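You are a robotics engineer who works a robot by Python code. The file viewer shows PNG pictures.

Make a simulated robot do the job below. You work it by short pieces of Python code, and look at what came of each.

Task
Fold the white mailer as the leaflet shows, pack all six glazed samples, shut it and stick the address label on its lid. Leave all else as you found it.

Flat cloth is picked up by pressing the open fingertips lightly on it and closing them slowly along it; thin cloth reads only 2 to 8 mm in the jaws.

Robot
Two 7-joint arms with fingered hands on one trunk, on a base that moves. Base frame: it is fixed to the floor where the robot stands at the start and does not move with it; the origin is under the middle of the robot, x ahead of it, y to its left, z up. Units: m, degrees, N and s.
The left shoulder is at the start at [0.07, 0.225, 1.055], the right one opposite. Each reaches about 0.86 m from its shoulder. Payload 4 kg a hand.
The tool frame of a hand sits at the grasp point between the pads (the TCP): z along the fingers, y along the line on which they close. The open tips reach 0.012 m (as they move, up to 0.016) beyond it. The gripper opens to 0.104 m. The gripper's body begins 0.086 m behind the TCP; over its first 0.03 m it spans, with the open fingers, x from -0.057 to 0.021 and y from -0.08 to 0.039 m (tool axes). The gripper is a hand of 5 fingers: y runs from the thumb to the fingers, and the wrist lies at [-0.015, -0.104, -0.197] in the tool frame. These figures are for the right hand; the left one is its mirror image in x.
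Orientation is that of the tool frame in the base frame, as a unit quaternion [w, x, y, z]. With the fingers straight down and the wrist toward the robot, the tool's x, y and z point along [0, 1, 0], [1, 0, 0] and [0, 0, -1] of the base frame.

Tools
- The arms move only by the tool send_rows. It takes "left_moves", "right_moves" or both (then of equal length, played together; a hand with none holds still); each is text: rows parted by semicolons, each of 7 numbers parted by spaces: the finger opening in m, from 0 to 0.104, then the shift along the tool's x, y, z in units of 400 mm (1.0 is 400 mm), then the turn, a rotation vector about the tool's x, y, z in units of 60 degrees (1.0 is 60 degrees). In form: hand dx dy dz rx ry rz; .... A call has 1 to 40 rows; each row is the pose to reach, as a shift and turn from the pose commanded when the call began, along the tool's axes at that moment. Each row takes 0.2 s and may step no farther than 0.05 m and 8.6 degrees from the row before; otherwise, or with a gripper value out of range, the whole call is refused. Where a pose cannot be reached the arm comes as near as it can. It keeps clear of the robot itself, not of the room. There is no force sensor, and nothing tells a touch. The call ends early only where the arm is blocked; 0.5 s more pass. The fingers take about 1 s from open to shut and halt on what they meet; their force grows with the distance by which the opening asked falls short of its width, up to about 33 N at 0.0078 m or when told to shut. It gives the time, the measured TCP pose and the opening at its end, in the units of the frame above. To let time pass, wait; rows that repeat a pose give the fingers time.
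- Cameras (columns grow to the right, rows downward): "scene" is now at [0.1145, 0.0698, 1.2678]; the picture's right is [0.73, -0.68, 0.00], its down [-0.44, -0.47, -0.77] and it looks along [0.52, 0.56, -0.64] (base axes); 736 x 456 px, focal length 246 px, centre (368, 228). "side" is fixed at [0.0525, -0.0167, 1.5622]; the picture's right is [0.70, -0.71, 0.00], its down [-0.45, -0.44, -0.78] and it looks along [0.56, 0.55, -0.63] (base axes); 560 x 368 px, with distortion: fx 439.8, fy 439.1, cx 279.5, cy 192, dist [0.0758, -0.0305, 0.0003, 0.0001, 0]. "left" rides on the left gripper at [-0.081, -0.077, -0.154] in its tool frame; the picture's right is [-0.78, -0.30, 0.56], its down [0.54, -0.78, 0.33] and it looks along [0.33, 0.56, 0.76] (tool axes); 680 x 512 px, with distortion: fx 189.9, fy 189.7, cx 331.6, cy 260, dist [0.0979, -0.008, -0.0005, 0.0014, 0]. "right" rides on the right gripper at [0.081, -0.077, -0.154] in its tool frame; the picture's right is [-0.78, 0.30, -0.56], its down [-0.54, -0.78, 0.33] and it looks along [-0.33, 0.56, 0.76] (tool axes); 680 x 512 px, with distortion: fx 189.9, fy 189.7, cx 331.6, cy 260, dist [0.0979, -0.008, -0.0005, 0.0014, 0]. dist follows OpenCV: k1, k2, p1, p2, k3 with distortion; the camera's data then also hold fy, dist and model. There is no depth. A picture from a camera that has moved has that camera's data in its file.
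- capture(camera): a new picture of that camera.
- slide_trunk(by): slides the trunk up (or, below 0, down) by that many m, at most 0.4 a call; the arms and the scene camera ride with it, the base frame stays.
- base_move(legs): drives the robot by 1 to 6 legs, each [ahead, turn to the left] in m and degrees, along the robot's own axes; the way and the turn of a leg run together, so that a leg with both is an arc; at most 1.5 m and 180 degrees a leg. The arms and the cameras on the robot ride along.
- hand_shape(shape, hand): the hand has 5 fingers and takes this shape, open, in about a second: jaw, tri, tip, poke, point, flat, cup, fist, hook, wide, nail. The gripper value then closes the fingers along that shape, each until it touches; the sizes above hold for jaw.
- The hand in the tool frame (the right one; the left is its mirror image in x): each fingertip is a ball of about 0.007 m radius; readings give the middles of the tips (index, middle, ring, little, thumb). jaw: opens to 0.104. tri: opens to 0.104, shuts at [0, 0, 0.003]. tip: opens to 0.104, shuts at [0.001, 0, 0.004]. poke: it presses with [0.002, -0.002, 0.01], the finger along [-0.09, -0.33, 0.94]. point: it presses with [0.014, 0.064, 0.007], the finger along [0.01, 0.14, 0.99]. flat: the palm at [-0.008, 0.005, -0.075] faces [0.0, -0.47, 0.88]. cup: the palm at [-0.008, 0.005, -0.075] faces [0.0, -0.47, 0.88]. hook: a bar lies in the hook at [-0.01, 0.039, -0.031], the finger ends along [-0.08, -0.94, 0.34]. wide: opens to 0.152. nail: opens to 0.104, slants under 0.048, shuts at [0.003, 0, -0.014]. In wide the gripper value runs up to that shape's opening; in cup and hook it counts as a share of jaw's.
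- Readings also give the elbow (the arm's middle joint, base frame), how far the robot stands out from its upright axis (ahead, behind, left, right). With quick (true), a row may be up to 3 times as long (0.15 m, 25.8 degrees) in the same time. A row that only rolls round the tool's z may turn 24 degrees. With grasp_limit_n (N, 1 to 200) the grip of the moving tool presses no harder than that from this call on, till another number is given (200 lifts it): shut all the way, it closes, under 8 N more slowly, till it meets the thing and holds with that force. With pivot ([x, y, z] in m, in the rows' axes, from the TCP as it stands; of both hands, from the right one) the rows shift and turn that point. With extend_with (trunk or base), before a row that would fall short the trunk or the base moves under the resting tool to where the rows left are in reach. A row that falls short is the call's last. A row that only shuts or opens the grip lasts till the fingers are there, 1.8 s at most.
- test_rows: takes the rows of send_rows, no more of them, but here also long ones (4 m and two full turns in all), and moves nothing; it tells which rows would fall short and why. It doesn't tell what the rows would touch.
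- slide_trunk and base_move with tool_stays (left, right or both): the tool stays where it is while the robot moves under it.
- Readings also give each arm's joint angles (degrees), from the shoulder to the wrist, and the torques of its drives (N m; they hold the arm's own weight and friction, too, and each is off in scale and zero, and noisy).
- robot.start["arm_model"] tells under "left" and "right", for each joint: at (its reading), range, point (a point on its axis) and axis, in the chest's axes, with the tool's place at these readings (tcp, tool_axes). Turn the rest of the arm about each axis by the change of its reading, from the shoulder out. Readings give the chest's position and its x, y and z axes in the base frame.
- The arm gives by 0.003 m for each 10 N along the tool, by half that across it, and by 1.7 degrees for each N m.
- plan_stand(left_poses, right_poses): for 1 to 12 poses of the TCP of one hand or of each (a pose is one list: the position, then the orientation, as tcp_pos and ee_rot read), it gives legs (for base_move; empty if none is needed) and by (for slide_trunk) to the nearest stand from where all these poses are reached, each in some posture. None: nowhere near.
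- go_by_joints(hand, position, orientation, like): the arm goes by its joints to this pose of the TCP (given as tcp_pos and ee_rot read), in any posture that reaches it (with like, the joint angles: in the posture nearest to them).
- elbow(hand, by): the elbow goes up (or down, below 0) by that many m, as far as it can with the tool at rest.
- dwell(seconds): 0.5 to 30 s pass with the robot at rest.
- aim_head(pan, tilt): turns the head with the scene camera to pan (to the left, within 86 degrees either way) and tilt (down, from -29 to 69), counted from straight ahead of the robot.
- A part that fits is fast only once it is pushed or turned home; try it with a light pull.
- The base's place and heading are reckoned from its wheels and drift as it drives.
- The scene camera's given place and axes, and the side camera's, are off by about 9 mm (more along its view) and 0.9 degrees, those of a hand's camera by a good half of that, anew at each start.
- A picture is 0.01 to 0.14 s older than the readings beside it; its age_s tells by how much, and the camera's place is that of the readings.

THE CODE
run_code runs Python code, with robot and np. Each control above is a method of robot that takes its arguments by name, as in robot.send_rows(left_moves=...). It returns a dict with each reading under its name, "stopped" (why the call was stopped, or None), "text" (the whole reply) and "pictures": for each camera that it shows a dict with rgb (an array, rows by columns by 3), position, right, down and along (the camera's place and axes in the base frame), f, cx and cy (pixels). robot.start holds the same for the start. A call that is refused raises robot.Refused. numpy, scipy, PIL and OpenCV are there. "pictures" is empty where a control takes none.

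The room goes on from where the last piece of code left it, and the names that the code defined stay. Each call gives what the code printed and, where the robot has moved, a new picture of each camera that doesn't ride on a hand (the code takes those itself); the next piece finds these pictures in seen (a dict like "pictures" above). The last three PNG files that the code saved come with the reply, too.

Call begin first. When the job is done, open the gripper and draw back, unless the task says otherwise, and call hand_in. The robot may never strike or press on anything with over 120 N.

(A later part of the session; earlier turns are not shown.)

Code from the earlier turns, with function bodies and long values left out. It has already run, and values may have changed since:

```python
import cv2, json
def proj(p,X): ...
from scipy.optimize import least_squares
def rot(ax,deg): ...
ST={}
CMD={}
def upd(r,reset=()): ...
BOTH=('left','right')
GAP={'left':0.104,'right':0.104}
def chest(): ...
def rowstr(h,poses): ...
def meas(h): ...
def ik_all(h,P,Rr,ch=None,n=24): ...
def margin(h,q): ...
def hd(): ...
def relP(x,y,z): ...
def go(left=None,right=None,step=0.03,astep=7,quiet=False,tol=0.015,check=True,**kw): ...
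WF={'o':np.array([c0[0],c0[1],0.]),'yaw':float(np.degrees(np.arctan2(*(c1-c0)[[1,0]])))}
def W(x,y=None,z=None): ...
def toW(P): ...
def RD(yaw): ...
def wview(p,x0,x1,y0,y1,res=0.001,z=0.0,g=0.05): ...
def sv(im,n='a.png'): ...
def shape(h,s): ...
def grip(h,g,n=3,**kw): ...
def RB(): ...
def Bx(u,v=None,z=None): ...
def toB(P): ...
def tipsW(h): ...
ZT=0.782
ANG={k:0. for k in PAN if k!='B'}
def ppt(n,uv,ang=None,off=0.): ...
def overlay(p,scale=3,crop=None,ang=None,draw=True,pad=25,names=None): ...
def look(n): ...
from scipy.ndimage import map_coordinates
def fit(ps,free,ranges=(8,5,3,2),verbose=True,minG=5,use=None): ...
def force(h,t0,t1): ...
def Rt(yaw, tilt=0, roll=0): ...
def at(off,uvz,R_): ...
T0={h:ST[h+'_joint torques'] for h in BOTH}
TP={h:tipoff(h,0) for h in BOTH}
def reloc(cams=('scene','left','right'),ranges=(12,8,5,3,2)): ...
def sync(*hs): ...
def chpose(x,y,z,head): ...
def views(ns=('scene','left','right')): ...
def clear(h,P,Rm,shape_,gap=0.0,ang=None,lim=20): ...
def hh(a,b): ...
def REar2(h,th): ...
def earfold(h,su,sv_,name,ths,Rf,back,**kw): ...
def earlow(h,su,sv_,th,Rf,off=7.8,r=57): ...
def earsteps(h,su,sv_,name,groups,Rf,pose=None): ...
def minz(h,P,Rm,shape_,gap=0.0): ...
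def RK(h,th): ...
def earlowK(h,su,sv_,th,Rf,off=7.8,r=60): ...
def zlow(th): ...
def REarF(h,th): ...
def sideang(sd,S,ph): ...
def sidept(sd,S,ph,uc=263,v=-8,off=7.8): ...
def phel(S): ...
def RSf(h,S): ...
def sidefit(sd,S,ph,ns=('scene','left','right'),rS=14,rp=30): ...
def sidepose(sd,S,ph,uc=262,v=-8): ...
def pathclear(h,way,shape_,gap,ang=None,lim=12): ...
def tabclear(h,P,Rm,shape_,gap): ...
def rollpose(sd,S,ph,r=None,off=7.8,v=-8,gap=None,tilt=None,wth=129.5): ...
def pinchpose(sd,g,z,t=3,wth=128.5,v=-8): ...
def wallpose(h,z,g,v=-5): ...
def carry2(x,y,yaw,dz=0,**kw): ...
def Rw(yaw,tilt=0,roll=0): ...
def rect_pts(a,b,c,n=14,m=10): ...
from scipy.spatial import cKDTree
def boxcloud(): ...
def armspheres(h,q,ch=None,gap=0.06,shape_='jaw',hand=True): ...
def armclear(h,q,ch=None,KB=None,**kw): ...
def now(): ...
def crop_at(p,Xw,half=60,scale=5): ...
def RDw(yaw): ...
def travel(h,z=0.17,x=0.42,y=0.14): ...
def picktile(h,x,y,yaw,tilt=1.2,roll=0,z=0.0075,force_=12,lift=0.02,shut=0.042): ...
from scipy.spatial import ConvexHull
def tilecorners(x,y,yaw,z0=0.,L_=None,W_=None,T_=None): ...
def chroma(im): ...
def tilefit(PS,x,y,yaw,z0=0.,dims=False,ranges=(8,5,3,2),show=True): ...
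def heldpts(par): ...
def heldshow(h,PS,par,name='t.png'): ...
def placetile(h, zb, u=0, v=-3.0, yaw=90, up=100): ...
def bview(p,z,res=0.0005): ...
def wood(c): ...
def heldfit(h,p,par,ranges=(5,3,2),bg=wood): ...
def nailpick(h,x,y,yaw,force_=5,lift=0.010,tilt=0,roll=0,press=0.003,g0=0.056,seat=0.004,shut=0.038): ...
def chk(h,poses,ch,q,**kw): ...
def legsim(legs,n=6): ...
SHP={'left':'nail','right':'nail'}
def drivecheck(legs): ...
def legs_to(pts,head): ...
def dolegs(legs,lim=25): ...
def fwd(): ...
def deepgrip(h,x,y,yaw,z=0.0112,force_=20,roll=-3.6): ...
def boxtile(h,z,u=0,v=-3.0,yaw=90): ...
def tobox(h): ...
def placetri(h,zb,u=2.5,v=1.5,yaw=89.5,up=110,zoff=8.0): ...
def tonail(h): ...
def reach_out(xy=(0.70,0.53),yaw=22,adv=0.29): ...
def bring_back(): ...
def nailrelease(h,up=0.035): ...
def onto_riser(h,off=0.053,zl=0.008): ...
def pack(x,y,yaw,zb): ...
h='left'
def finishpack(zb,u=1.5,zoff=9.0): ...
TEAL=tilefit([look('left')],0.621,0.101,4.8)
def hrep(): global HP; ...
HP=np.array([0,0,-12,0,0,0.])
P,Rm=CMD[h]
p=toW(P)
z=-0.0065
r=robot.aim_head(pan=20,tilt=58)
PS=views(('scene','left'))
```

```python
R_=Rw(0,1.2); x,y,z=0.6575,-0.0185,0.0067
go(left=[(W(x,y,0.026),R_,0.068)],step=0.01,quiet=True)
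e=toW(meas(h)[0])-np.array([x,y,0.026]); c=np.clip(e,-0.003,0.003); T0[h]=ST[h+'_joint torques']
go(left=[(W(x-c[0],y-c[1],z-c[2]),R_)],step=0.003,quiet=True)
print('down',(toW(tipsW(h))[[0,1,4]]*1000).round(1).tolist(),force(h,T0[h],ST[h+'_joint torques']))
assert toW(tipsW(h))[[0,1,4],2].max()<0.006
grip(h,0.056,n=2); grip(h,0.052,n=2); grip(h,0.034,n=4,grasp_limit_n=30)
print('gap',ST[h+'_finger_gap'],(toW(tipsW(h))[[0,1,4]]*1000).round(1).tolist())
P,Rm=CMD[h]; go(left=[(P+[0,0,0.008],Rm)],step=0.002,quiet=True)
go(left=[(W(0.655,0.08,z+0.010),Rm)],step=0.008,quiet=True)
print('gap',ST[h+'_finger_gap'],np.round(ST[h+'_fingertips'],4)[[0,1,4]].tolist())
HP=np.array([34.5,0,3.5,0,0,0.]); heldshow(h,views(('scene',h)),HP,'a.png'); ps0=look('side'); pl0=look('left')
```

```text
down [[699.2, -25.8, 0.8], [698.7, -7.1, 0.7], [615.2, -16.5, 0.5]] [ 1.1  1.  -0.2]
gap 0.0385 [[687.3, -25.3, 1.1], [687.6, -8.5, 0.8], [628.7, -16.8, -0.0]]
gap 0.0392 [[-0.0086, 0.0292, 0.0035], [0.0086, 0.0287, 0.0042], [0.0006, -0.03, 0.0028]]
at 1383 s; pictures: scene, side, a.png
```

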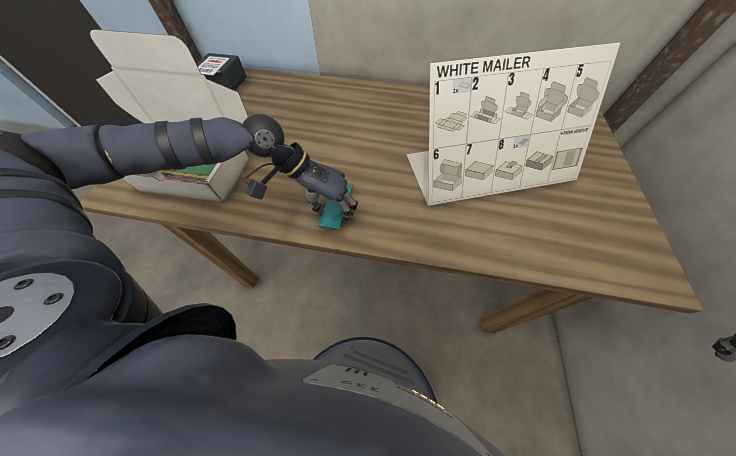

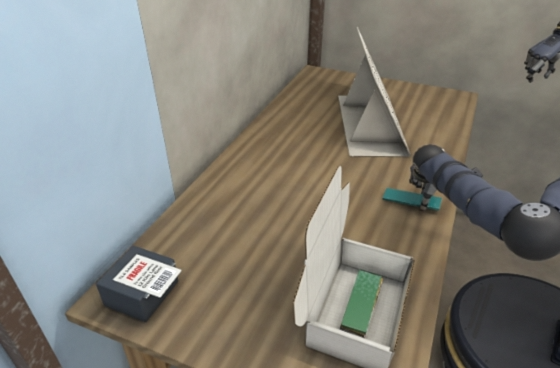

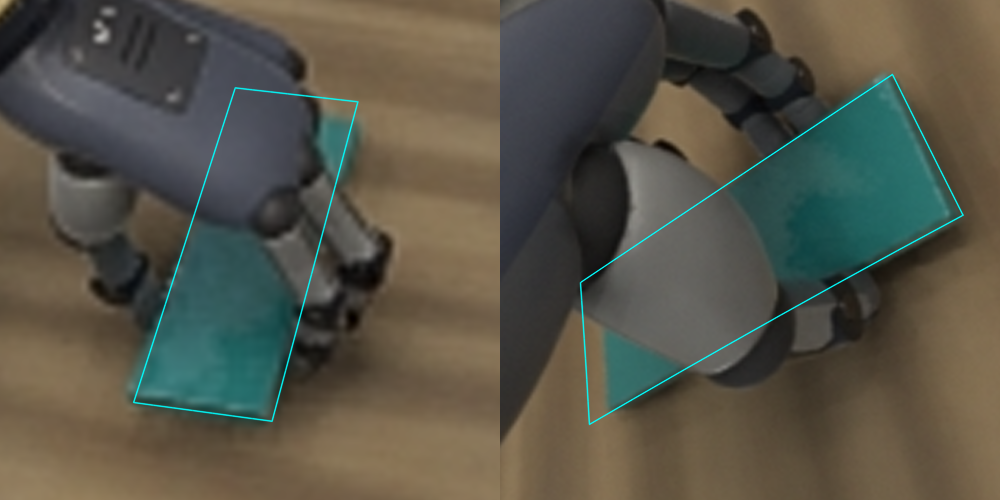

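```python
def heldfit2(h,PS,par,fr=(0,2,3),ranges=(8,5,3,2)):
    P,Rm=meas(h); X=np.array(par,float); fr=list(fr)
    def pts(X,sel):
        C=heldpts([0,0,0,0,X[4],X[5]]); C=(C+np.array([X[0]/1000,0,0]))@rot([0,1,0],X[3]).T+np.array([0,X[1],X[2]])/1000
        C=P+C@Rm.T; return C if sel is None else np.array([C[i]*(1-s)+C[j]*s for i,j,s in sel])
    teal=lambda c:(c[...,1]>c[...,0]*1.25)&(c[...,1]>c[...,2]*0.95)
    for rg in ranges:
        cons=[]
        for p in PS:
            im=cv2.GaussianBlur(p['rgb'].astype(np.float32),(0,0),0.5); rgb=lambda q:np.stack([map_coordinates(im[...,k],[q[...,1],q[...,0]],order=1,mode='nearest') for k in range(3)],-1)
            C=pts(X,None); uv=proj(p,C); hv=list(ConvexHull(uv).vertices); sel=[]
            for i,j in zip(hv,hv[1:]+hv[:1]):
                n=int(np.linalg.norm(C[i]-C[j])/0.003)
                if n>4: sel+=[(i,j,s) for s in np.linspace(0.05,0.95,n)]
            Q=proj(p,pts(X,sel)); d=proj(p,pts(X,[(i,j,s+0.01) for i,j,s in sel]))-Q; d/=np.linalg.norm(d,axis=1)[:,None]; nn=np.c_[d[:,1],-d[:,0]]; nn*=np.sign(((Q-uv.mean(0))*nn).sum(1))[:,None]
            ts=np.arange(-rg-1,rg+1.01,0.125); pr=rgb(Q[:,None]+nn[:,None]*ts[None,:,None]); sc=(pr[...,1]-pr[...,0])/(pr.sum(-1)+30); G=(sc[:,:-12]-sc[:,12:]); tt=ts[6:-6]
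            G=G*wood(rgb(Q[:,None]+nn[:,None]*(tt[None,:,None]+2.5)))*teal(rgb(Q[:,None]+nn[:,None]*(tt[None,:,None]-2.5))); k=np.argmax(G,1); ok=(G[np.arange(len(Q)),k]>0.03)&(k>0)&(k<len(tt)-1)
            cons.append(([s for s,o in zip(sel,ok) if o],(Q+nn*tt[k][:,None])[ok],nn[ok]))
        X0=X.copy()
        def f(v):
            Y=X0.copy(); Y[fr]+=v; return np.concatenate([v*0.05]+[((proj(p,pts(Y,s))-tg)*n_).sum(1) for p,(s,tg,n_) in zip(PS,cons) if len(s)])
        s=least_squares(f,np.zeros(len(fr)),loss='cauchy',f_scale=0.5,max_nfev=20); X[fr]+=s.x
    C=toW(pts(X,None)); print(ST['t'],X.round(1),[len(c[0]) for c in cons],'corner z min',(C[:,2].min()*1000).round(1),'gap',ST[h+'_finger_gap'])
    return X
H2=heldfit2(h,[pl0],[34.5,0,1,-4,0,0],fr=(0,2,3,4))
for dz in (0.006,0.006):
    P,Rm=CMD[h]; go(left=[(P+[0,0,dz],Rm)],step=0.003,quiet=True)
    H2=heldfit2(h,[look('left')],H2,fr=(0,2,3,4))
sv(np.hstack([crop_at(ps0,W(0.655,0.11,0.02),40,7),crop_at(look('side'),W(0.655,0.11,0.02),40,7)]),'a.png'); sv(np.hstack([crop_at(pl0,meas(h)[0],110,2.5)[:400],crop_at(look('left'),meas(h)[0],110,2.5)[:400]]),'b.png')
```

```text
1383.0 [34.6  0.  -0.9 -7.   3.5  0. ] [48] corner z min -1.0 gap 0.0392
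1383.6 [35.9  0.   4.2 -4.9  1.5  0. ] [55] corner z min 5.0 gap 0.0392
1384.5 [34.7  0.   3.2 -5.9  1.3  0. ] [49] corner z min 10.5 gap 0.0392
at 1384 s; pictures: scene, side, a.png, b.png
```

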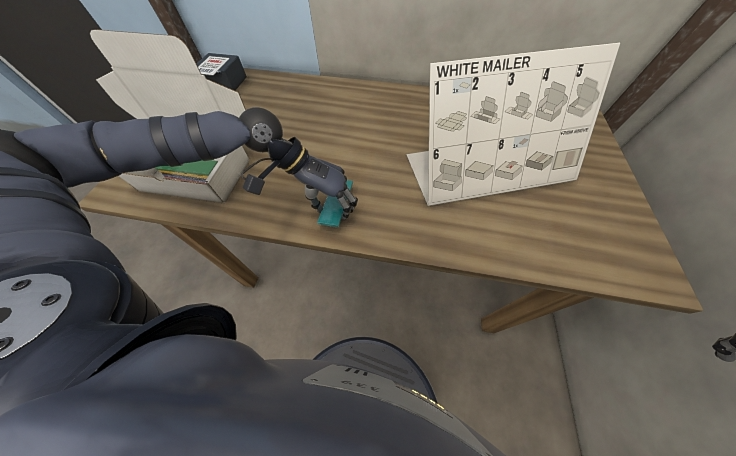

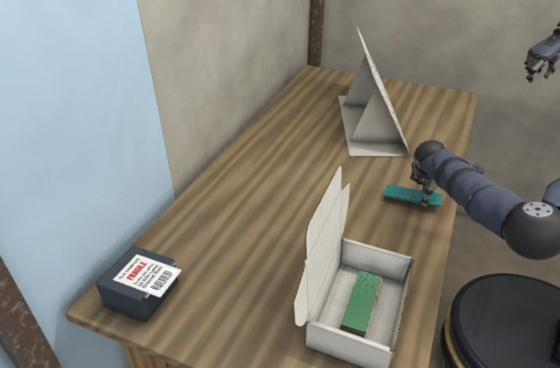

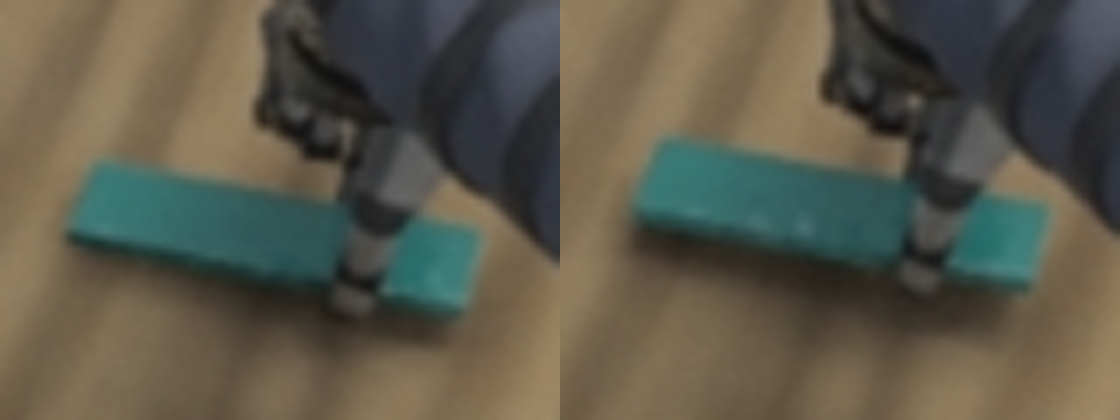

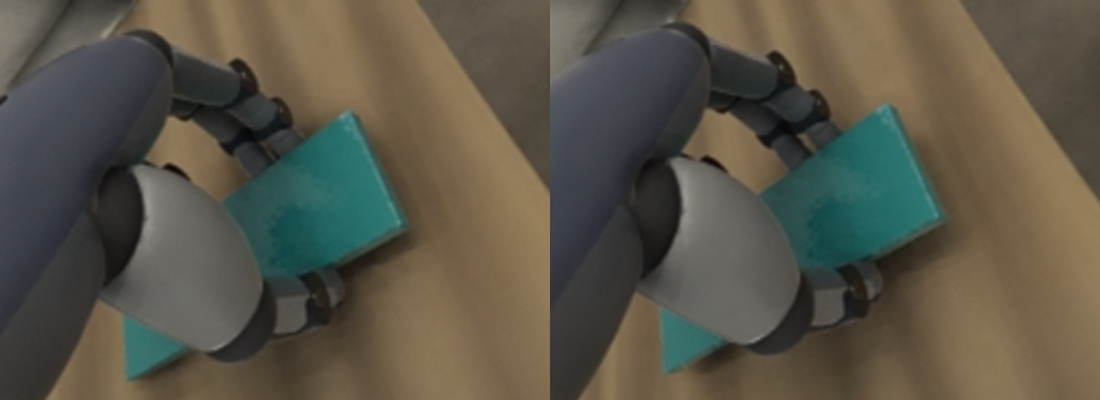

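```python
z=toW(CMD[h][0])[2]-0.003
go(left=[(W(0.64,0.12,z),Rw(45,1.2,2)),(W(0.60,0.15,z),Rw(90,1.2,3))],step=0.015,astep=4,quiet=True)
H2=heldfit2(h,[look('left')],H2,fr=(0,2,3,4)); pa=look('left')
for k in range(2):
    go(left=[(W(0.69,0.16,z),Rw(90,1.2,3)),(W(0.55,0.14,z),Rw(90,1.2,3))],step=0.018,quiet=True)
    H2=heldfit2(h,[look('left')],H2,fr=(0,2,3,4))
print(np.round(ST[h+'_fingertips'],4)[[0,1,4]].tolist())
sv(np.hstack([crop_at(pa,pa['position']+0.2*np.array(pa['along']),130,2.2)[:420],crop_at(look('left'),look('left')['position']+0.2*np.array(look('left')['along']),130,2.2)[:420]]),'b.png')
sv(crop_at(look('scene'),meas(h)[0],60,6),'a.png')
```

```text
1389.6 [36.5  0.   0.7 -6.5  3.5  0. ] [46] corner z min 14.5 gap 0.0393
1392.9 [35.9  0.   3.3 -5.9  1.   0. ] [58] corner z min 14.8 gap 0.0393
1396.6 [33.3  0.   1.8 -6.7  3.   0. ] [50] corner z min 12.6 gap 0.0393
[[-0.0087, 0.0296, 0.0039], [0.0086, 0.0287, 0.0042], [-0.0003, -0.0304, 0.0026]]
at 1397 s; pictures: scene, side, b.png, a.png
```

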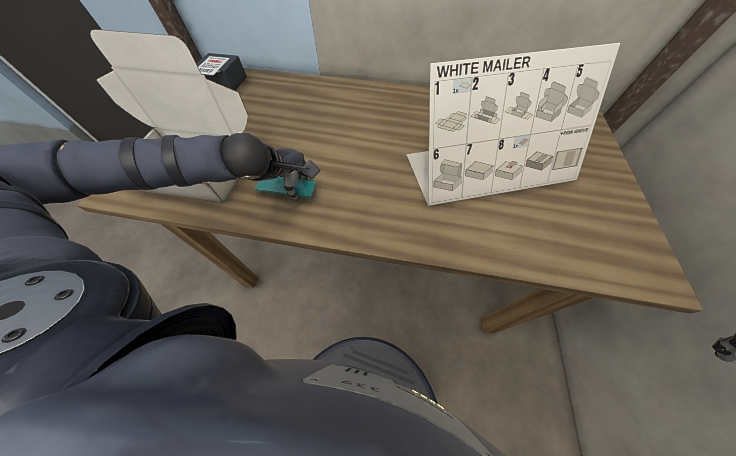

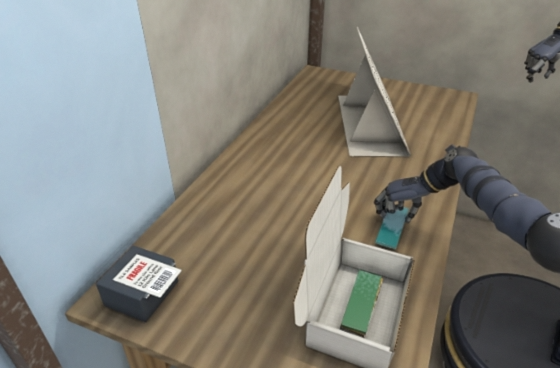

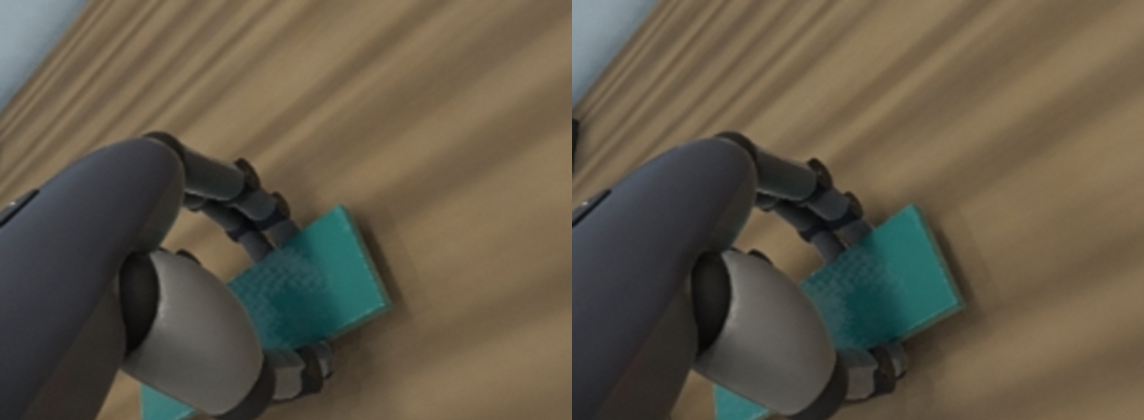

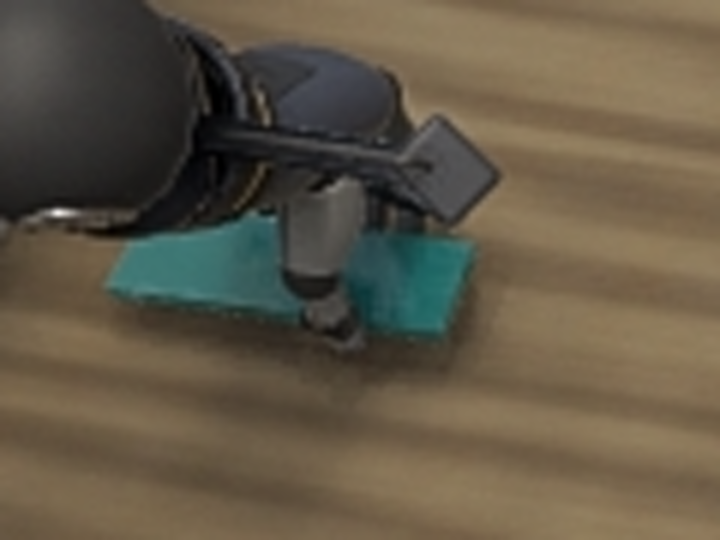

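```python
r=robot.aim_head(pan=25,tilt=50); upd(r)
fit(views(('scene',)),['x','y','yaw'],ranges=(5,3,2))
bt=lambda z,u=35.5,v=1.0,roll=5.5,yaw=90:(Bx(u,v,z),Rt(yaw,1.2,roll))
way=[(W(0.545,0.137,0.10),Rw(90.5,1.2,5.5)),(W(0.52,0.137,0.112),Rw(90.5,1.2,5.5)),bt(112,v=-14),bt(110,v=0)]
print(pathclear(h,way+[bt(42)],'jaw',0.046,lim=25))
go(left=way,step=0.016,quiet=True); print(ST[h+'_finger_gap'])
fit(views(('scene','left')),['x','y','yaw'],ranges=(5,3,2))
go(left=[bt(108),bt(60)],step=0.01)
PS=views(('scene','left')); fit(PS,['x','y','yaw'],ranges=(4,3,2))
sv(np.vstack([np.hstack([bview(p,zz) for p in PS]) for zz in (36.5,62)]),'a.png'); sv(crop_at(look('side'),Bx(0,0,40),60,6),'b.png')
```

```text
fit n 480 med 0.19 (array([0.2432, 0.153 ]), np.float64(0.41)) {}
{'rest-SR': 24, 'rest-PR': 24, 'rest-IR': 25, 'thumb-SR': 23, 'thumb-PR': 23, 'index-SR': 23, 'index-PR': 23, 'index-IR': 23, 'thumb-IR': 23, 'index-K': 24, 'index-D': 24, 'rest-D': 25}
0.0393
fit n 918 med 0.23 (array([0.2437, 0.1529]), np.float64(0.3)) {}
left err mm [-1.4  1.3  1.4] deg [-0.2  0.1  0. ] gap 0.0393 q [66.3, 102.8, -80.9, 102.1, 76.0, -39.1, 16.8]
fit n 898 med 0.29 (array([0.2439, 0.1537]), np.float64(0.25)) {}
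at 1405 s; pictures: scene, side, a.png, b.png
```

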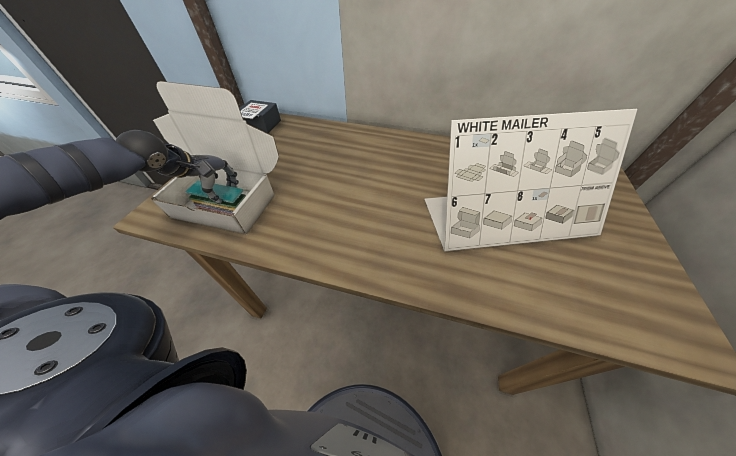

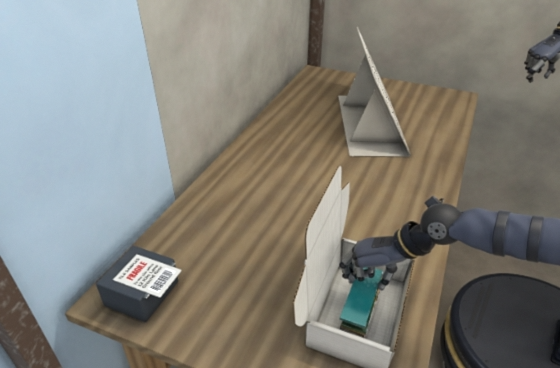

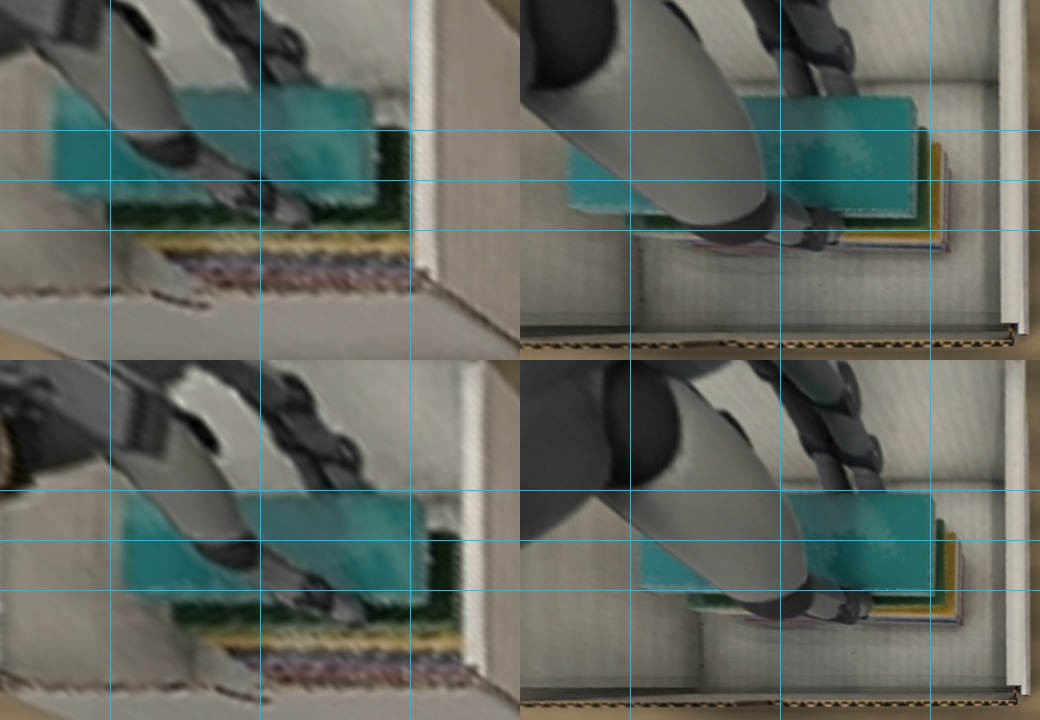

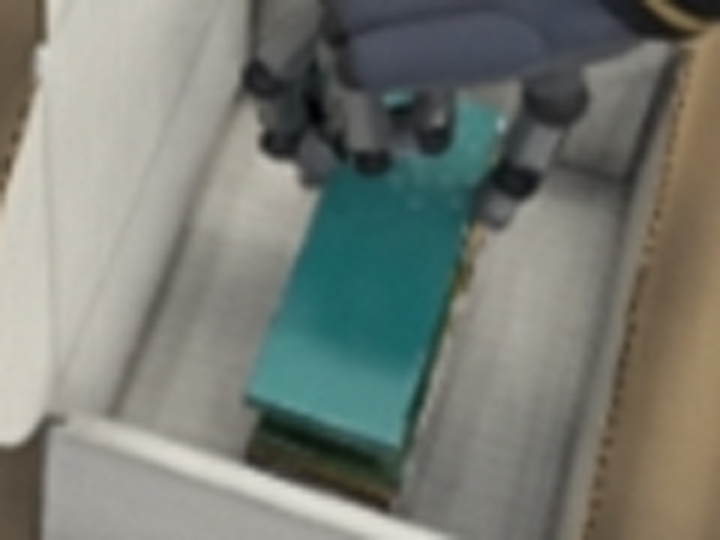

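```python
u,v=34.5,3.0
go(left=[bt(52,u,v,4.8)],step=0.004,quiet=True)
e=toB(meas(h)[0])-toB(CMD[h][0]); c=np.clip(e,-3,3); T0[h]=ST[h+'_joint torques']; print(e)
go(left=[bt(41-c[2],u-c[0]*0.5,v-c[1]*0.3,4.8)],step=0.0015,quiet=True)
print('at',toB(meas(h)[0]).round(1),force(h,T0[h],ST[h+'_joint torques']))
P,Rm=CMD[h]; dz=np.array([0,0,0.001])
rows=[(P,Rm,0.042),(P,Rm,0.046),(P,Rm,0.050),(P,Rm,0.050),(P,Rm,0.054),(P,Rm,0.058),(P+dz,Rm,0.064),(P+dz,Rm,0.064),(P+dz,Rm,0.064)]
r=robot.send_rows(left_moves=rowstr(h,rows),grasp_limit_n=200); upd(r); CMD[h]=[rows[-1][0],Rm]; GAP[h]=0.064
print('open',ST[h+'_finger_gap'],toB(tipsW(h))[[0,1,4]].round(1).tolist())
go(left=[(P+dz*20,Rm)],step=0.005,quiet=True)
go(left=[(Bx(10,-10,125),Rt(90))],step=0.018,quiet=True)
PS=views(('scene','left')); fit(PS,['x','y','yaw'],ranges=(4,3,2))
sv(np.hstack([bview(p,43.5) for p in PS]),'a.png'); sv(crop_at(PS[1],Bx(0,0,30),110,4),'b.png')
```

```text
[ 0.4712  0.8422 -0.7   ]
at [34.4  4.  49.6] [-0.2 -2.1 14.6]
open 0.0635 [[42.3, 43.0, 39.3], [25.5, 42.4, 40.9], [34.4, -36.2, 39.6]]
fit n 977 med 0.21 (array([0.244 , 0.1527]), np.float64(0.46)) {}
at 1412 s; pictures: scene, side, a.png, b.png
```

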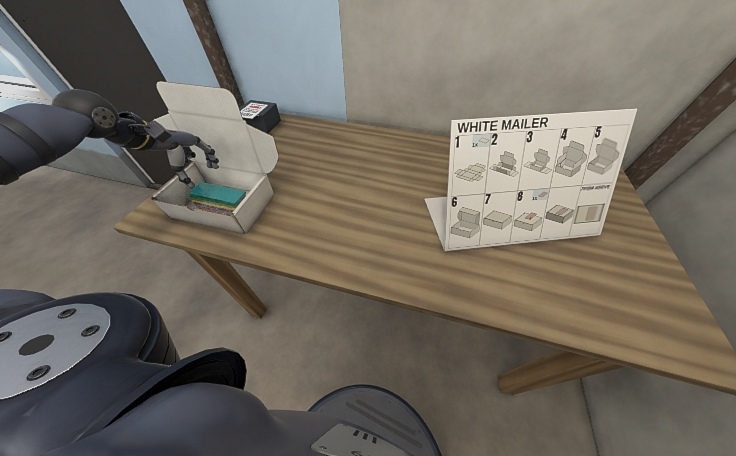

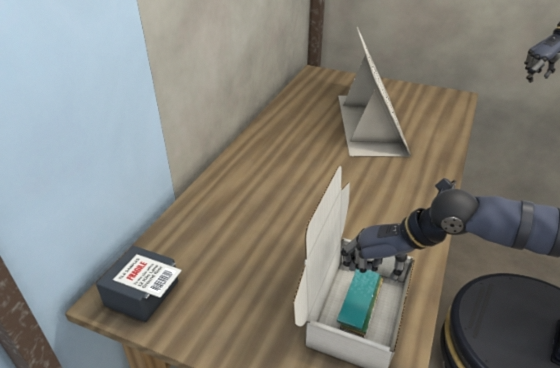

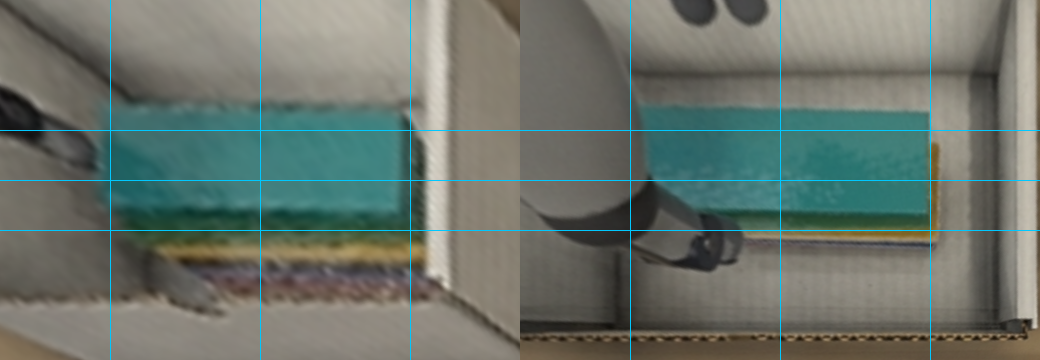

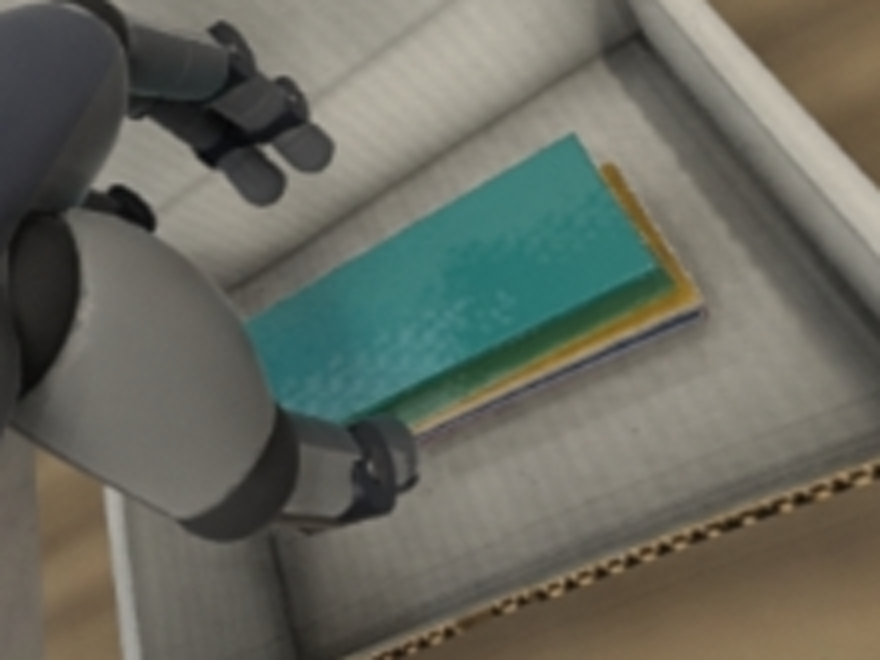

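```python
go(left=[(Bx(10,-40,135),Rt(88)),(W(0.45,0.10,0.14),Rw(70))],quiet=True)
dolegs([[-0.32,0]])
def trav(h,x=0.44,y=0.20,z=0.19,a=50):
    s=1 if h=='left' else -1
    return (relP(x,s*y,ZT+z),RD(hd()-WF['yaw']-s*a))
go(left=[trav('left')],right=[(relP(0.38,-0.36,ZT+0.17),RD(hd()-WF['yaw']+60)),trav('right')]); now()
legs=legs_to([(0.244,-0.68,False)],90)+[[0.22,0]]
dolegs(legs)
r=robot.aim_head(pan=0,tilt=45); upd(r)
reloc(cams=('scene',),ranges=(20,14,8,5,3,2)); now()
sv(overlay(look('scene'),3),'a.png')
```

```text
('left', 'box') ((81, 'rest'), [0.79, -0.42, 80.61])
end [ 0.744 -0.681  0.314 80.607]
stopped None [ 0.743 -0.682  0.314] 80.7
left err mm [-0.   0.1  0.2] deg [-0.2  0.1 -0.3] gap 0.0634 q [80.6, 68.9, -63.7, 125.3, 93.3, -69.6, 6.8]
right err mm [2.  0.  0.5] deg [-0.3  0.2 -0. ] gap 0.0569 q [75.3, 97.5, -66.3, 118.4, 119.9, -68.5, -41.4]
left {'stand': (423, 'rest'), 'box': (366, 'rest'), 'wall': (861, 'rest')} elbow [ 0.26 -0.39  0.3 ]
right {'stand': (552, 'rest'), 'box': (859, 'index'), 'wall': (279, 'upper')} elbow [ 1.3  -0.72  0.33]
end [ 0.244 -0.46   0.314 90.   ]
stopped None [ 0.236 -0.473  0.313] 90.7
reloc 1.19 [10.7 17.7  0. ] chest [ 0.237 -0.46   0.313] heading 89.5
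left {'stand': (487, 'rest'), 'box': (129, 'rest'), 'wall': (662, 'rest'), 'table': 257} elbow [-0.28 -0.25  0.3 ]
right {'stand': (348, 'rest'), 'box': (256, 'rest'), 'wall': (734, 'rest')} elbow [ 0.79 -0.42  0.33]
scene crop (267, 95, 455, 287) scale 3
at 1434 s; pictures: scene, side, a.png
```

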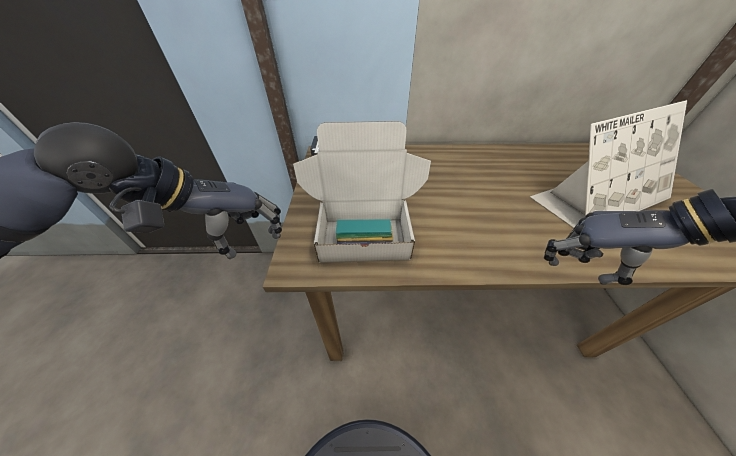

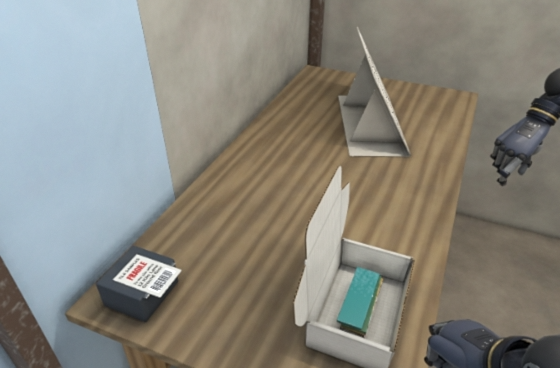

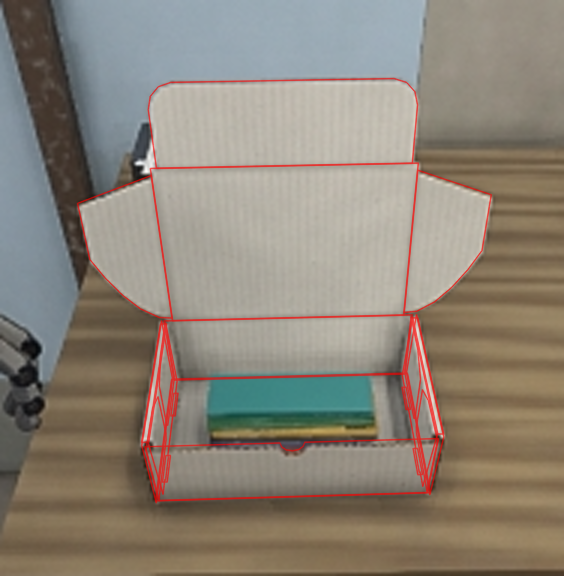

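```python
print(TP); print(ANG)
PS=views(('scene','left','right')); fit(PS,['x','y','yaw','F','K','D','T'],ranges=(4,3,2))
def dustpt(sd,al,s=100,d=50,off=7.8,ang=None):
    su=-1 if sd=='L' else 1
    return ppt('D'+sd,[(su*(110+d),152+s)],{**ANG,**(ang or {}),'D'+sd:al},-off)[0]
def tuckpt(be,u=50,r=52,off=7.8,ang=None): return ppt('T',[(u,301+r)],{**ANG,**(ang or {}),'T':be},-off)[0]
def lidpt(u,s,off=7.8,ang=None): return ppt('D',[(u,152+s)],{**ANG,**(ang or {})},off)[0]   # off>0: inner face
def mincl(h,P,Rm,sh,g,ang,skip=()):
    c=clear(h,P,Rm,sh,g,ang,lim=60); c={k:v for k,v in c.items() if k not in skip}
    return min([(v,k) for k,v in c.items()]+[(60,'')])
print(dustpt('R',0),dustpt('R',100),tuckpt(0),tuckpt(90),lidpt(30,110))
# pusher for right dust flap
res=[]
for yaw in (150,165,180):
  for tilt in (20,35,50):
    for roll in (-20,-10,0,10):
        R_=Rt(yaw,tilt,roll); m=min(mincl('right',*at(TP['right'],dustpt('R',al),R_),'poke',0,{'DR':al},skip=('index-DR',)) for al in (0,25,50,75,100))
        mi=min(clear('right',*at(TP['right'],dustpt('R',al),R_),'poke',0,{'DR':al}).get('index-DR',9) for al in (0,25,50,75,100))
        res.append((m,mi,yaw,tilt,roll))
for r_ in sorted(res,reverse=True)[:10]: print(r_)
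res=[]
for yaw in (120,150,180):
  for tilt in (10,25,40):
    for roll in (-10,0,15,30):
        R_=Rt(yaw,tilt,roll); m=min(mincl('right',*at(TP['right'],tuckpt(b,u=70),R_),'poke',0,{'T':b,'DR':66},skip=('index-T',)) for b in (0,20,45,70,90))
        mi=min(clear('right',*at(TP['right'],tuckpt(b,u=70),R_),'poke',0,{'T':b}).get('index-T',9) for b in (0,20,45,70,90))
        res.append((m,mi,yaw,tilt,roll))
print('tuck')
for r_ in sorted(res,reverse=True)[:10]: print(r_)
```

```text
{'left': array([-0.0036,  0.0001,  0.0027]), 'right': array([0.0028, 0.0013, 0.0035])}
{'F': np.float64(88.24351138287717), 'FR': 90, 'FL': 90, 'K': np.float64(88.08087986935611), 'KR': 90, 'KL': 90, 'D': np.float64(-3.6563781641364006), 'DR': 0.0, 'DL': 0.0, 'T': 0, 'SR': np.float64(88.30619178340397), 'SL': np.float64(89.69760228918194), 'PR': 90, 'PL': 90, 'IR': 89, 'IL': 89}
fit n 1996 med 0.24 (array([0.2439, 0.1541]), np.float64(0.46)) {'F': 83.9, 'K': 88.7, 'D': -3.1, 'T': 0.7}
[160.      93.6097 175.3957] [108.9991  35.3845 179.8443] [ 50.     101.3039 276.1022] [ 50.      38.3105 236.5863] [ 30.      78.8168 186.5551]
((12, 'rest-DR'), -1, 180, 50, 10)
((11, 'rest-DR'), -3, 165, 50, 10)
((10, 'rest-DR'), -4, 180, 50, 0)
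((9, 'rest-DR'), -2, 165, 35, 10)
((9, 'rest-DR'), -4, 180, 35, 0)
((7, 'rest-DR'), -4, 150, 35, 10)
((7, 'rest-DR'), -4, 150, 20, 0)
((7, 'rest-DR'), -5, 165, 35, 0)
((7, 'rest-DR'), -6, 150, 50, 10)
((6, 'rest-DR'), -6, 165, 50, 0)
tuck
((18, 'thumb-T'), -1, 180, 10, 30)
((16, 'thumb-T'), -1, 180, 25, 30)
((15, 'thumb-T'), -1, 180, 10, 15)
((14, 'rest-T'), -2, 150, 10, 0)
((13, 'thumb-T'), -1, 150, 10, 15)
((12, 'thumb-T'), -1, 180, 25, 15)
((12, 'thumb-T'), -1, 150, 10, 30)
((12, 'thumb-T'), -3, 180, 10, 0)
((12, 'rest-T'), -1, 120, 10, 30)
((12, 'rest-T'), -4, 150, 10, -10)
at 1434 s; pictures: none, as the robot has not moved
```

```python
def mir(h,yaw,tilt,roll): return Rt(yaw,tilt,roll) if h=='right' else Rt(180-yaw,tilt,-roll)
def dustpose(sd,al,off=7.8,s=100,d=50):
    h='left' if sd=='L' else 'right'
    return at(TP[h],dustpt(sd,al,s,d,off),mir(h,180,40,float(np.interp(al,[0,100],[15,-8]))))
def tuckpose(be,h='right',u=70,r=52,off=7.8,ang=None):
    return at(TP[h],tuckpt(be,u if h=='right' else -u,r,off,ang),mir(h,180,15,float(np.interp(be,[0,90],[22,-10]))))
for al in (0,25,50,75,100): print(al,clear('right',*dustpose('R',al),'poke',0,{'DR':al},lim=15))
for b in (0,20,45,70,90): print(b,clear('right',*tuckpose(b),'poke',0,{'T':b,'DR':66},lim=15))
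states=[({'DR':al},dustpose('R',al)) for al in (0,60,100)]+[({'DR':66,'T':b},tuckpose(b)) for b in (45,70,90)]
res=[]
for yaw in (10,35,60):
  for tilt in (20,40,60):
    for roll in (20,40,60,75):
        R_=Rt(yaw,tilt,roll); P,_=at(TP['left'],lidpt(10,108),R_)
        m=min(mincl('left',P,R_,'poke',0,a,skip=('index-D',)) for a,_ in (states[2],states[4],states[5]))
        if m[0]<5: continue
        mi=clear('left',P,R_,'poke',0).get('index-D',9)
        if mi<-2: continue
        mh=min(hh((P,R_,'poke',0),(*q,'poke',0)) for _,q in (states[2],states[5]))
        res.append((min(m[0],mh[0]),m,mh,yaw,tilt,roll))
for r_ in sorted(res,reverse=True)[:12]: print(r_)
```

```text
0 {'index-DR': -1, 'thumb-DR': 15}
25 {'index-DR': 0}
50 {'index-DR': 0}
75 {'index-DR': 0}
100 {'index-DR': 0, 'rest-DR': 14}
0 {'index-T': -1}
20 {'index-T': -1}
45 {'index-T': -1}
70 {'index-T': -1}
90 {'index-T': -1}
at 1434 s; pictures: none, as the robot has not moved
```

```python
def Rdir(az,el,spin):
    # tool z points along azimuth az (box frame, 90=+v), elevation el (neg=down); spin 0: dorsal(+y) up; spin>0 turns about the finger
    z=np.array([np.cos(np.radians(el))*np.cos(np.radians(az)),np.cos(np.radians(el))*np.sin(np.radians(az)),np.sin(np.radians(el))])
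    y=np.array([0,0,1.])-z*z[2]; y/=np.linalg.norm(y); x=np.cross(y,z)
    return RB()@np.c_[x,y,z]@rot([0,0,1],spin)
res=[]
for az in (45,60,75,90):
  for el in (-30,-15,0,10):
    for spin in (0,-45,-90):
        R_=Rdir(az,el,spin); P,_=at(TP['left'],lidpt(0,105),R_)
        m=min(mincl('left',P,R_,'poke',0,a,skip=('index-D',)) for a,_ in (states[2],states[5]))
        mi=clear('left',P,R_,'poke',0).get('index-D',9)
        mh=min(hh((P,R_,'poke',0),(*q,'poke',0)) for _,q in (states[2],states[5]))
        res.append((min(m[0],mh[0],mi*5+30),m,mh,mi,az,el,spin,toB(P+R_@np.array([0.015,-0.104,-0.197])).round(0).tolist()))
for r_ in sorted(res,reverse=True)[:16]: print(r_)
```

```text
(25, (27, 'thumb-T'), (39, 'thumb', 'index'), -1, 90, 0, -90, [104.0, -121.0, 163.0])
(25, (27, 'rest-D'), (53, 'thumb', 'index'), -1, 75, 0, -90, [49.0, -141.0, 163.0])
(18, (18, 'rest-D'), (65, 'thumb', 'index'), -2, 60, 0, -90, [-10.0, -147.0, 163.0])
(16, (16, 'body-F'), (60, 'thumb', 'index'), -2, 75, 10, -90, [50.0, -135.0, 129.0])
(15, (15, 'rest-D'), (69, 'thumb', 'index'), -2, 60, 10, -90, [-7.0, -141.0, 129.0])
(13, (13, 'body-F'), (48, 'thumb', 'index'), -2, 90, 10, -90, [104.0, -115.0, 129.0])
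(10, (10, 'thumb-T'), (25, 'thumb', 'index'), -1, 90, -15, -90, [104.0, -119.0, 215.0])
(8, (8, 'body-T'), (41, 'thumb', 'index'), -1, 75, -15, -90, [49.0, -139.0, 215.0])
(4, (4, 'rest-D'), (74, 'thumb', 'index'), -2, 45, 0, -90, [-68.0, -136.0, 163.0])
(4, (4, 'body-T'), (57, 'thumb', 'index'), -1, 60, -15, -90, [-9.0, -145.0, 215.0])
(3, (3, 'body-T'), (68, 'thumb', 'index'), -1, 45, -15, -90, [-66.0, -135.0, 215.0])
(2, (2, 'index-T'), (55, 'thumb', 'index'), -1, 90, -15, -45, [60.0, -137.0, 149.0])
(1, (1, 'rest-D'), (78, 'thumb', 'index'), -2, 45, 10, -90, [-63.0, -132.0, 129.0])
(-2, (-2, 'body-T'), (67, 'thumb', 'index'), -1, 75, -15, -45, [3.0, -145.0, 149.0])
(-5, (-5, 'body-F'), (74, 'thumb', 'index'), -2, 75, 0, -45, [7.0, -130.0, 95.0])
(-8, (-6, 'thumb-T'), (-8, 'body', 'body'), -1, 90, -30, -90, [104.0, -104.0, 265.0])
at 1434 s; pictures: none, as the robot has not moved
```

```python
dolegs([[0.12,0]])
r=robot.slide_trunk(by=0.06); upd(r,BOTH); sync(*BOTH)
for h in BOTH:
    shape(h,'nail'); grip(h,0.046); shape(h,'poke'); GAP[h]=0; SHP[h]='poke'; print(h,np.round(ST[h+'_fingertips'],4).tolist())
r=robot.aim_head(pan=0,tilt=48); upd(r)
reloc(cams=('scene','left','right'),ranges=(8,5,3,2))
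def stoppose(h,u,s=105,off=7.8):
    R_=Rdir(68,0,-90) if h=='left' else Rdir(112,0,90)
    return at(TP[h],lidpt(u,s,off),R_)
KB=cKDTree(boxcloud())
print('left to backstop'); wayL=[(Bx(-130,-110,200),Rdir(50,-45,-50)),stoppose('left',0,off=60),stoppose('left',0)]
chk('left',[tuple(CMD['left'])]+wayL,chest(),ST['left_joint angles'],shape_='poke',gap=0)
print('right'); P0,R0=dustpose('R',0,off=25,d=50)
wayR=[(Bx(260,30,230),mir('right',170,30,5)),(P0+RB()@np.array([0.05,0,0.03]),R0),(P0,R0)]
chk('right',[tuple(CMD['right'])]+wayR+[dustpose('R',100),(Bx(150,60,300),mir('right',180,20,10)),tuckpose(0),tuckpose(90)],chest(),ST['right_joint angles'],shape_='poke',gap=0)
```

```text
('left', 'box') ((72, 'rest'), [0.24, -0.34, 89.52])
end [ 0.238 -0.34   0.313 89.521]
stopped None [ 0.24  -0.34   0.313] 89.1
left [[-0.0021, 0.0073, 0.0054], [0.0087, -0.0037, -0.0436], [0.0252, -0.0076, -0.0524], [0.038, -0.0078, -0.0547], [-0.0118, 0.0017, -0.0377]]
right [[0.0016, 0.0042, 0.0045], [-0.0084, -0.0029, -0.0421], [-0.0246, -0.0068, -0.0514], [-0.0377, -0.0085, -0.0551], [0.0113, 0.002, -0.0381]]
reloc 0.01 [-0.6  0.5  0. ] chest [ 0.24  -0.341  0.368] heading 89.1
left to backstop
 reached 2 of 13
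   [ 81.  69. -63. 125.  94. -70.   7.] {'stand': (426, 'rest'), 'box': (126, 'rest'), 'wall': (555, 'body'), 'table': 318} elbow [-0.28 -0.13  0.35]
right
 reached 8 of 29
   [ 76.  97. -67. 118. 120. -69. -41.] {'stand': (276, 'rest'), 'box': (250, 'rest'), 'wall': (625, 'body'), 'table': 296} elbow [ 0.8  -0.3   0.38]
   [ 72.  63. -68.  80. 146. -74. -73.] {'stand': (130, 'body'), 'box': (98, 'index'), 'wall': (473, 'body'), 'table': 275} elbow [ 0.75 -0.12  0.32]
at 1448 s; pictures: scene, side
```

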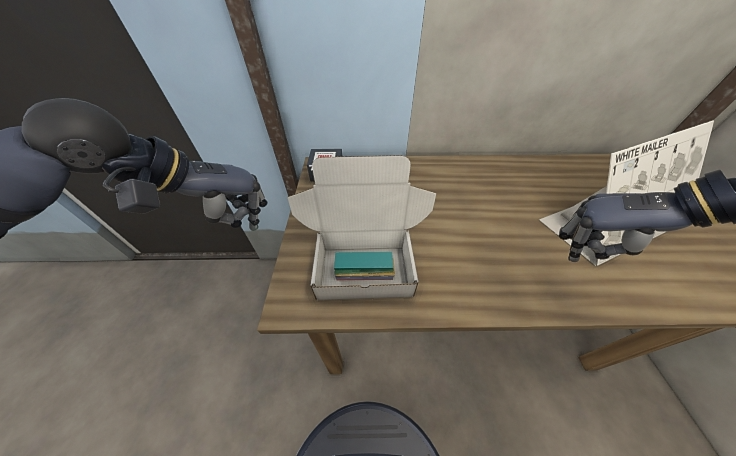

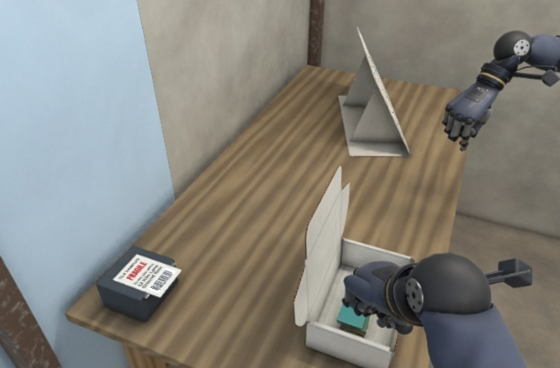

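```python
c=toW(chest()[0]); ch2=chpose(c[0],c[1]+0.07,c[2],89.1)
def sols(h,pose,ch,n=30):
    S_=sorted(ik_all(h,pose[0],pose[1],ch,n),key=lambda s:-margin(h,s[0]))
    for q,e in S_[:8]: print('   ',q.round(0),'m',round(margin(h,q)),'elbow',toW(e).round(2))
    return S_
print('left stop'); SL_=sols('left',stoppose('left',0,off=50),ch2)
print('right dust0'); SR_=sols('right',dustpose('R',0,off=25),ch2)
print('right tuck0'); _=sols('right',tuckpose(0),ch2)
```

```text
left stop
    [ 18.   9. -71. 119. 109.  95. -24.] m 20 elbow [-0.02 -0.09  0.06]
    [-13. -10. -46. 119.  90.  58. -31.] m 13 elbow [ 0.09 -0.26  0.05]
    [  28.   12.  -80.  119.  -64. -105.  160.] m 10 elbow [-0.03 -0.04  0.08]
    [  29.   12.  -80.  119.  -63. -106.  161.] m 9 elbow [-0.03 -0.04  0.08]
    [-17. -14. -43. 119. -94. -51. 150.] m 9 elbow [ 0.11 -0.28  0.06]
    [-21. -18. -41. 119. -97. -45. 150.] m 5 elbow [ 0.13 -0.3   0.07]
    [ -24.  -21.  -39.  119. -100.  -41.  151.] m 2 elbow [ 0.14 -0.31  0.08]
    [ -24.  -21.  -39.  119. -100.  -41.  151.] m 2 elbow [ 0.14 -0.31  0.08]
right dust0
    [  89.   41. -113.   61.    2.   82.   82.] m 33 elbow [0.67 0.05 0.36]
    [ 67.  41. -68.  61. -30.  86. 100.] m 29 elbow [0.67 0.03 0.27]
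    [  92.   40. -118.   61.    6.   82.   80.] m 29 elbow [0.67 0.06 0.37]
    [ 57.  36. -45.  61. -46.  92. 108.] m 23 elbow [0.65 0.03 0.23]
    [ 56.  35. -43.  61. -48.  93. 108.] m 22 elbow [0.65 0.03 0.23]
    [ 53.  33. -35.  61. 126. -96. -69.] m 19 elbow [0.64 0.03 0.21]
    [ 52.  31. -32.  61. -56.  97. 111.] m 18 elbow [0.63 0.03 0.21]
    [ 50.  28. -24.  61. -62. 100. 114.] m 15 elbow [0.62 0.03 0.19]
right tuck0
    [ 81.  28. -63.  67. -53.  90. 137.] m 25 elbow [0.61 0.09 0.33]
    [ 116.   24. -131.   67.    3.   76.  107.] m 16 elbow [0.59 0.08 0.49]
    [ 116.   24. -132.   67.    3.   76.  107.] m 15 elbow [0.59 0.07 0.49]
    [  70.   19.  -36.   67.  107. -103.  -36.] m 12 elbow [0.57 0.1  0.28]
    [ 69.  18. -34.  67. -75. 105. 144.] m 10 elbow [0.56 0.1  0.27]
    [  69.   17.  -32.   67.  104. -106.  -35.] m 9 elbow [0.56 0.1  0.27]
    [  68.   15.  -29.   67.  101. -108.  -35.] m 7 elbow [0.55 0.1  0.26]
    [  66.   11.  -21.   67.   93. -113.  -34.] m 2 elbow [0.53 0.1  0.25]
at 1448 s; pictures: none, as the robot has not moved
```

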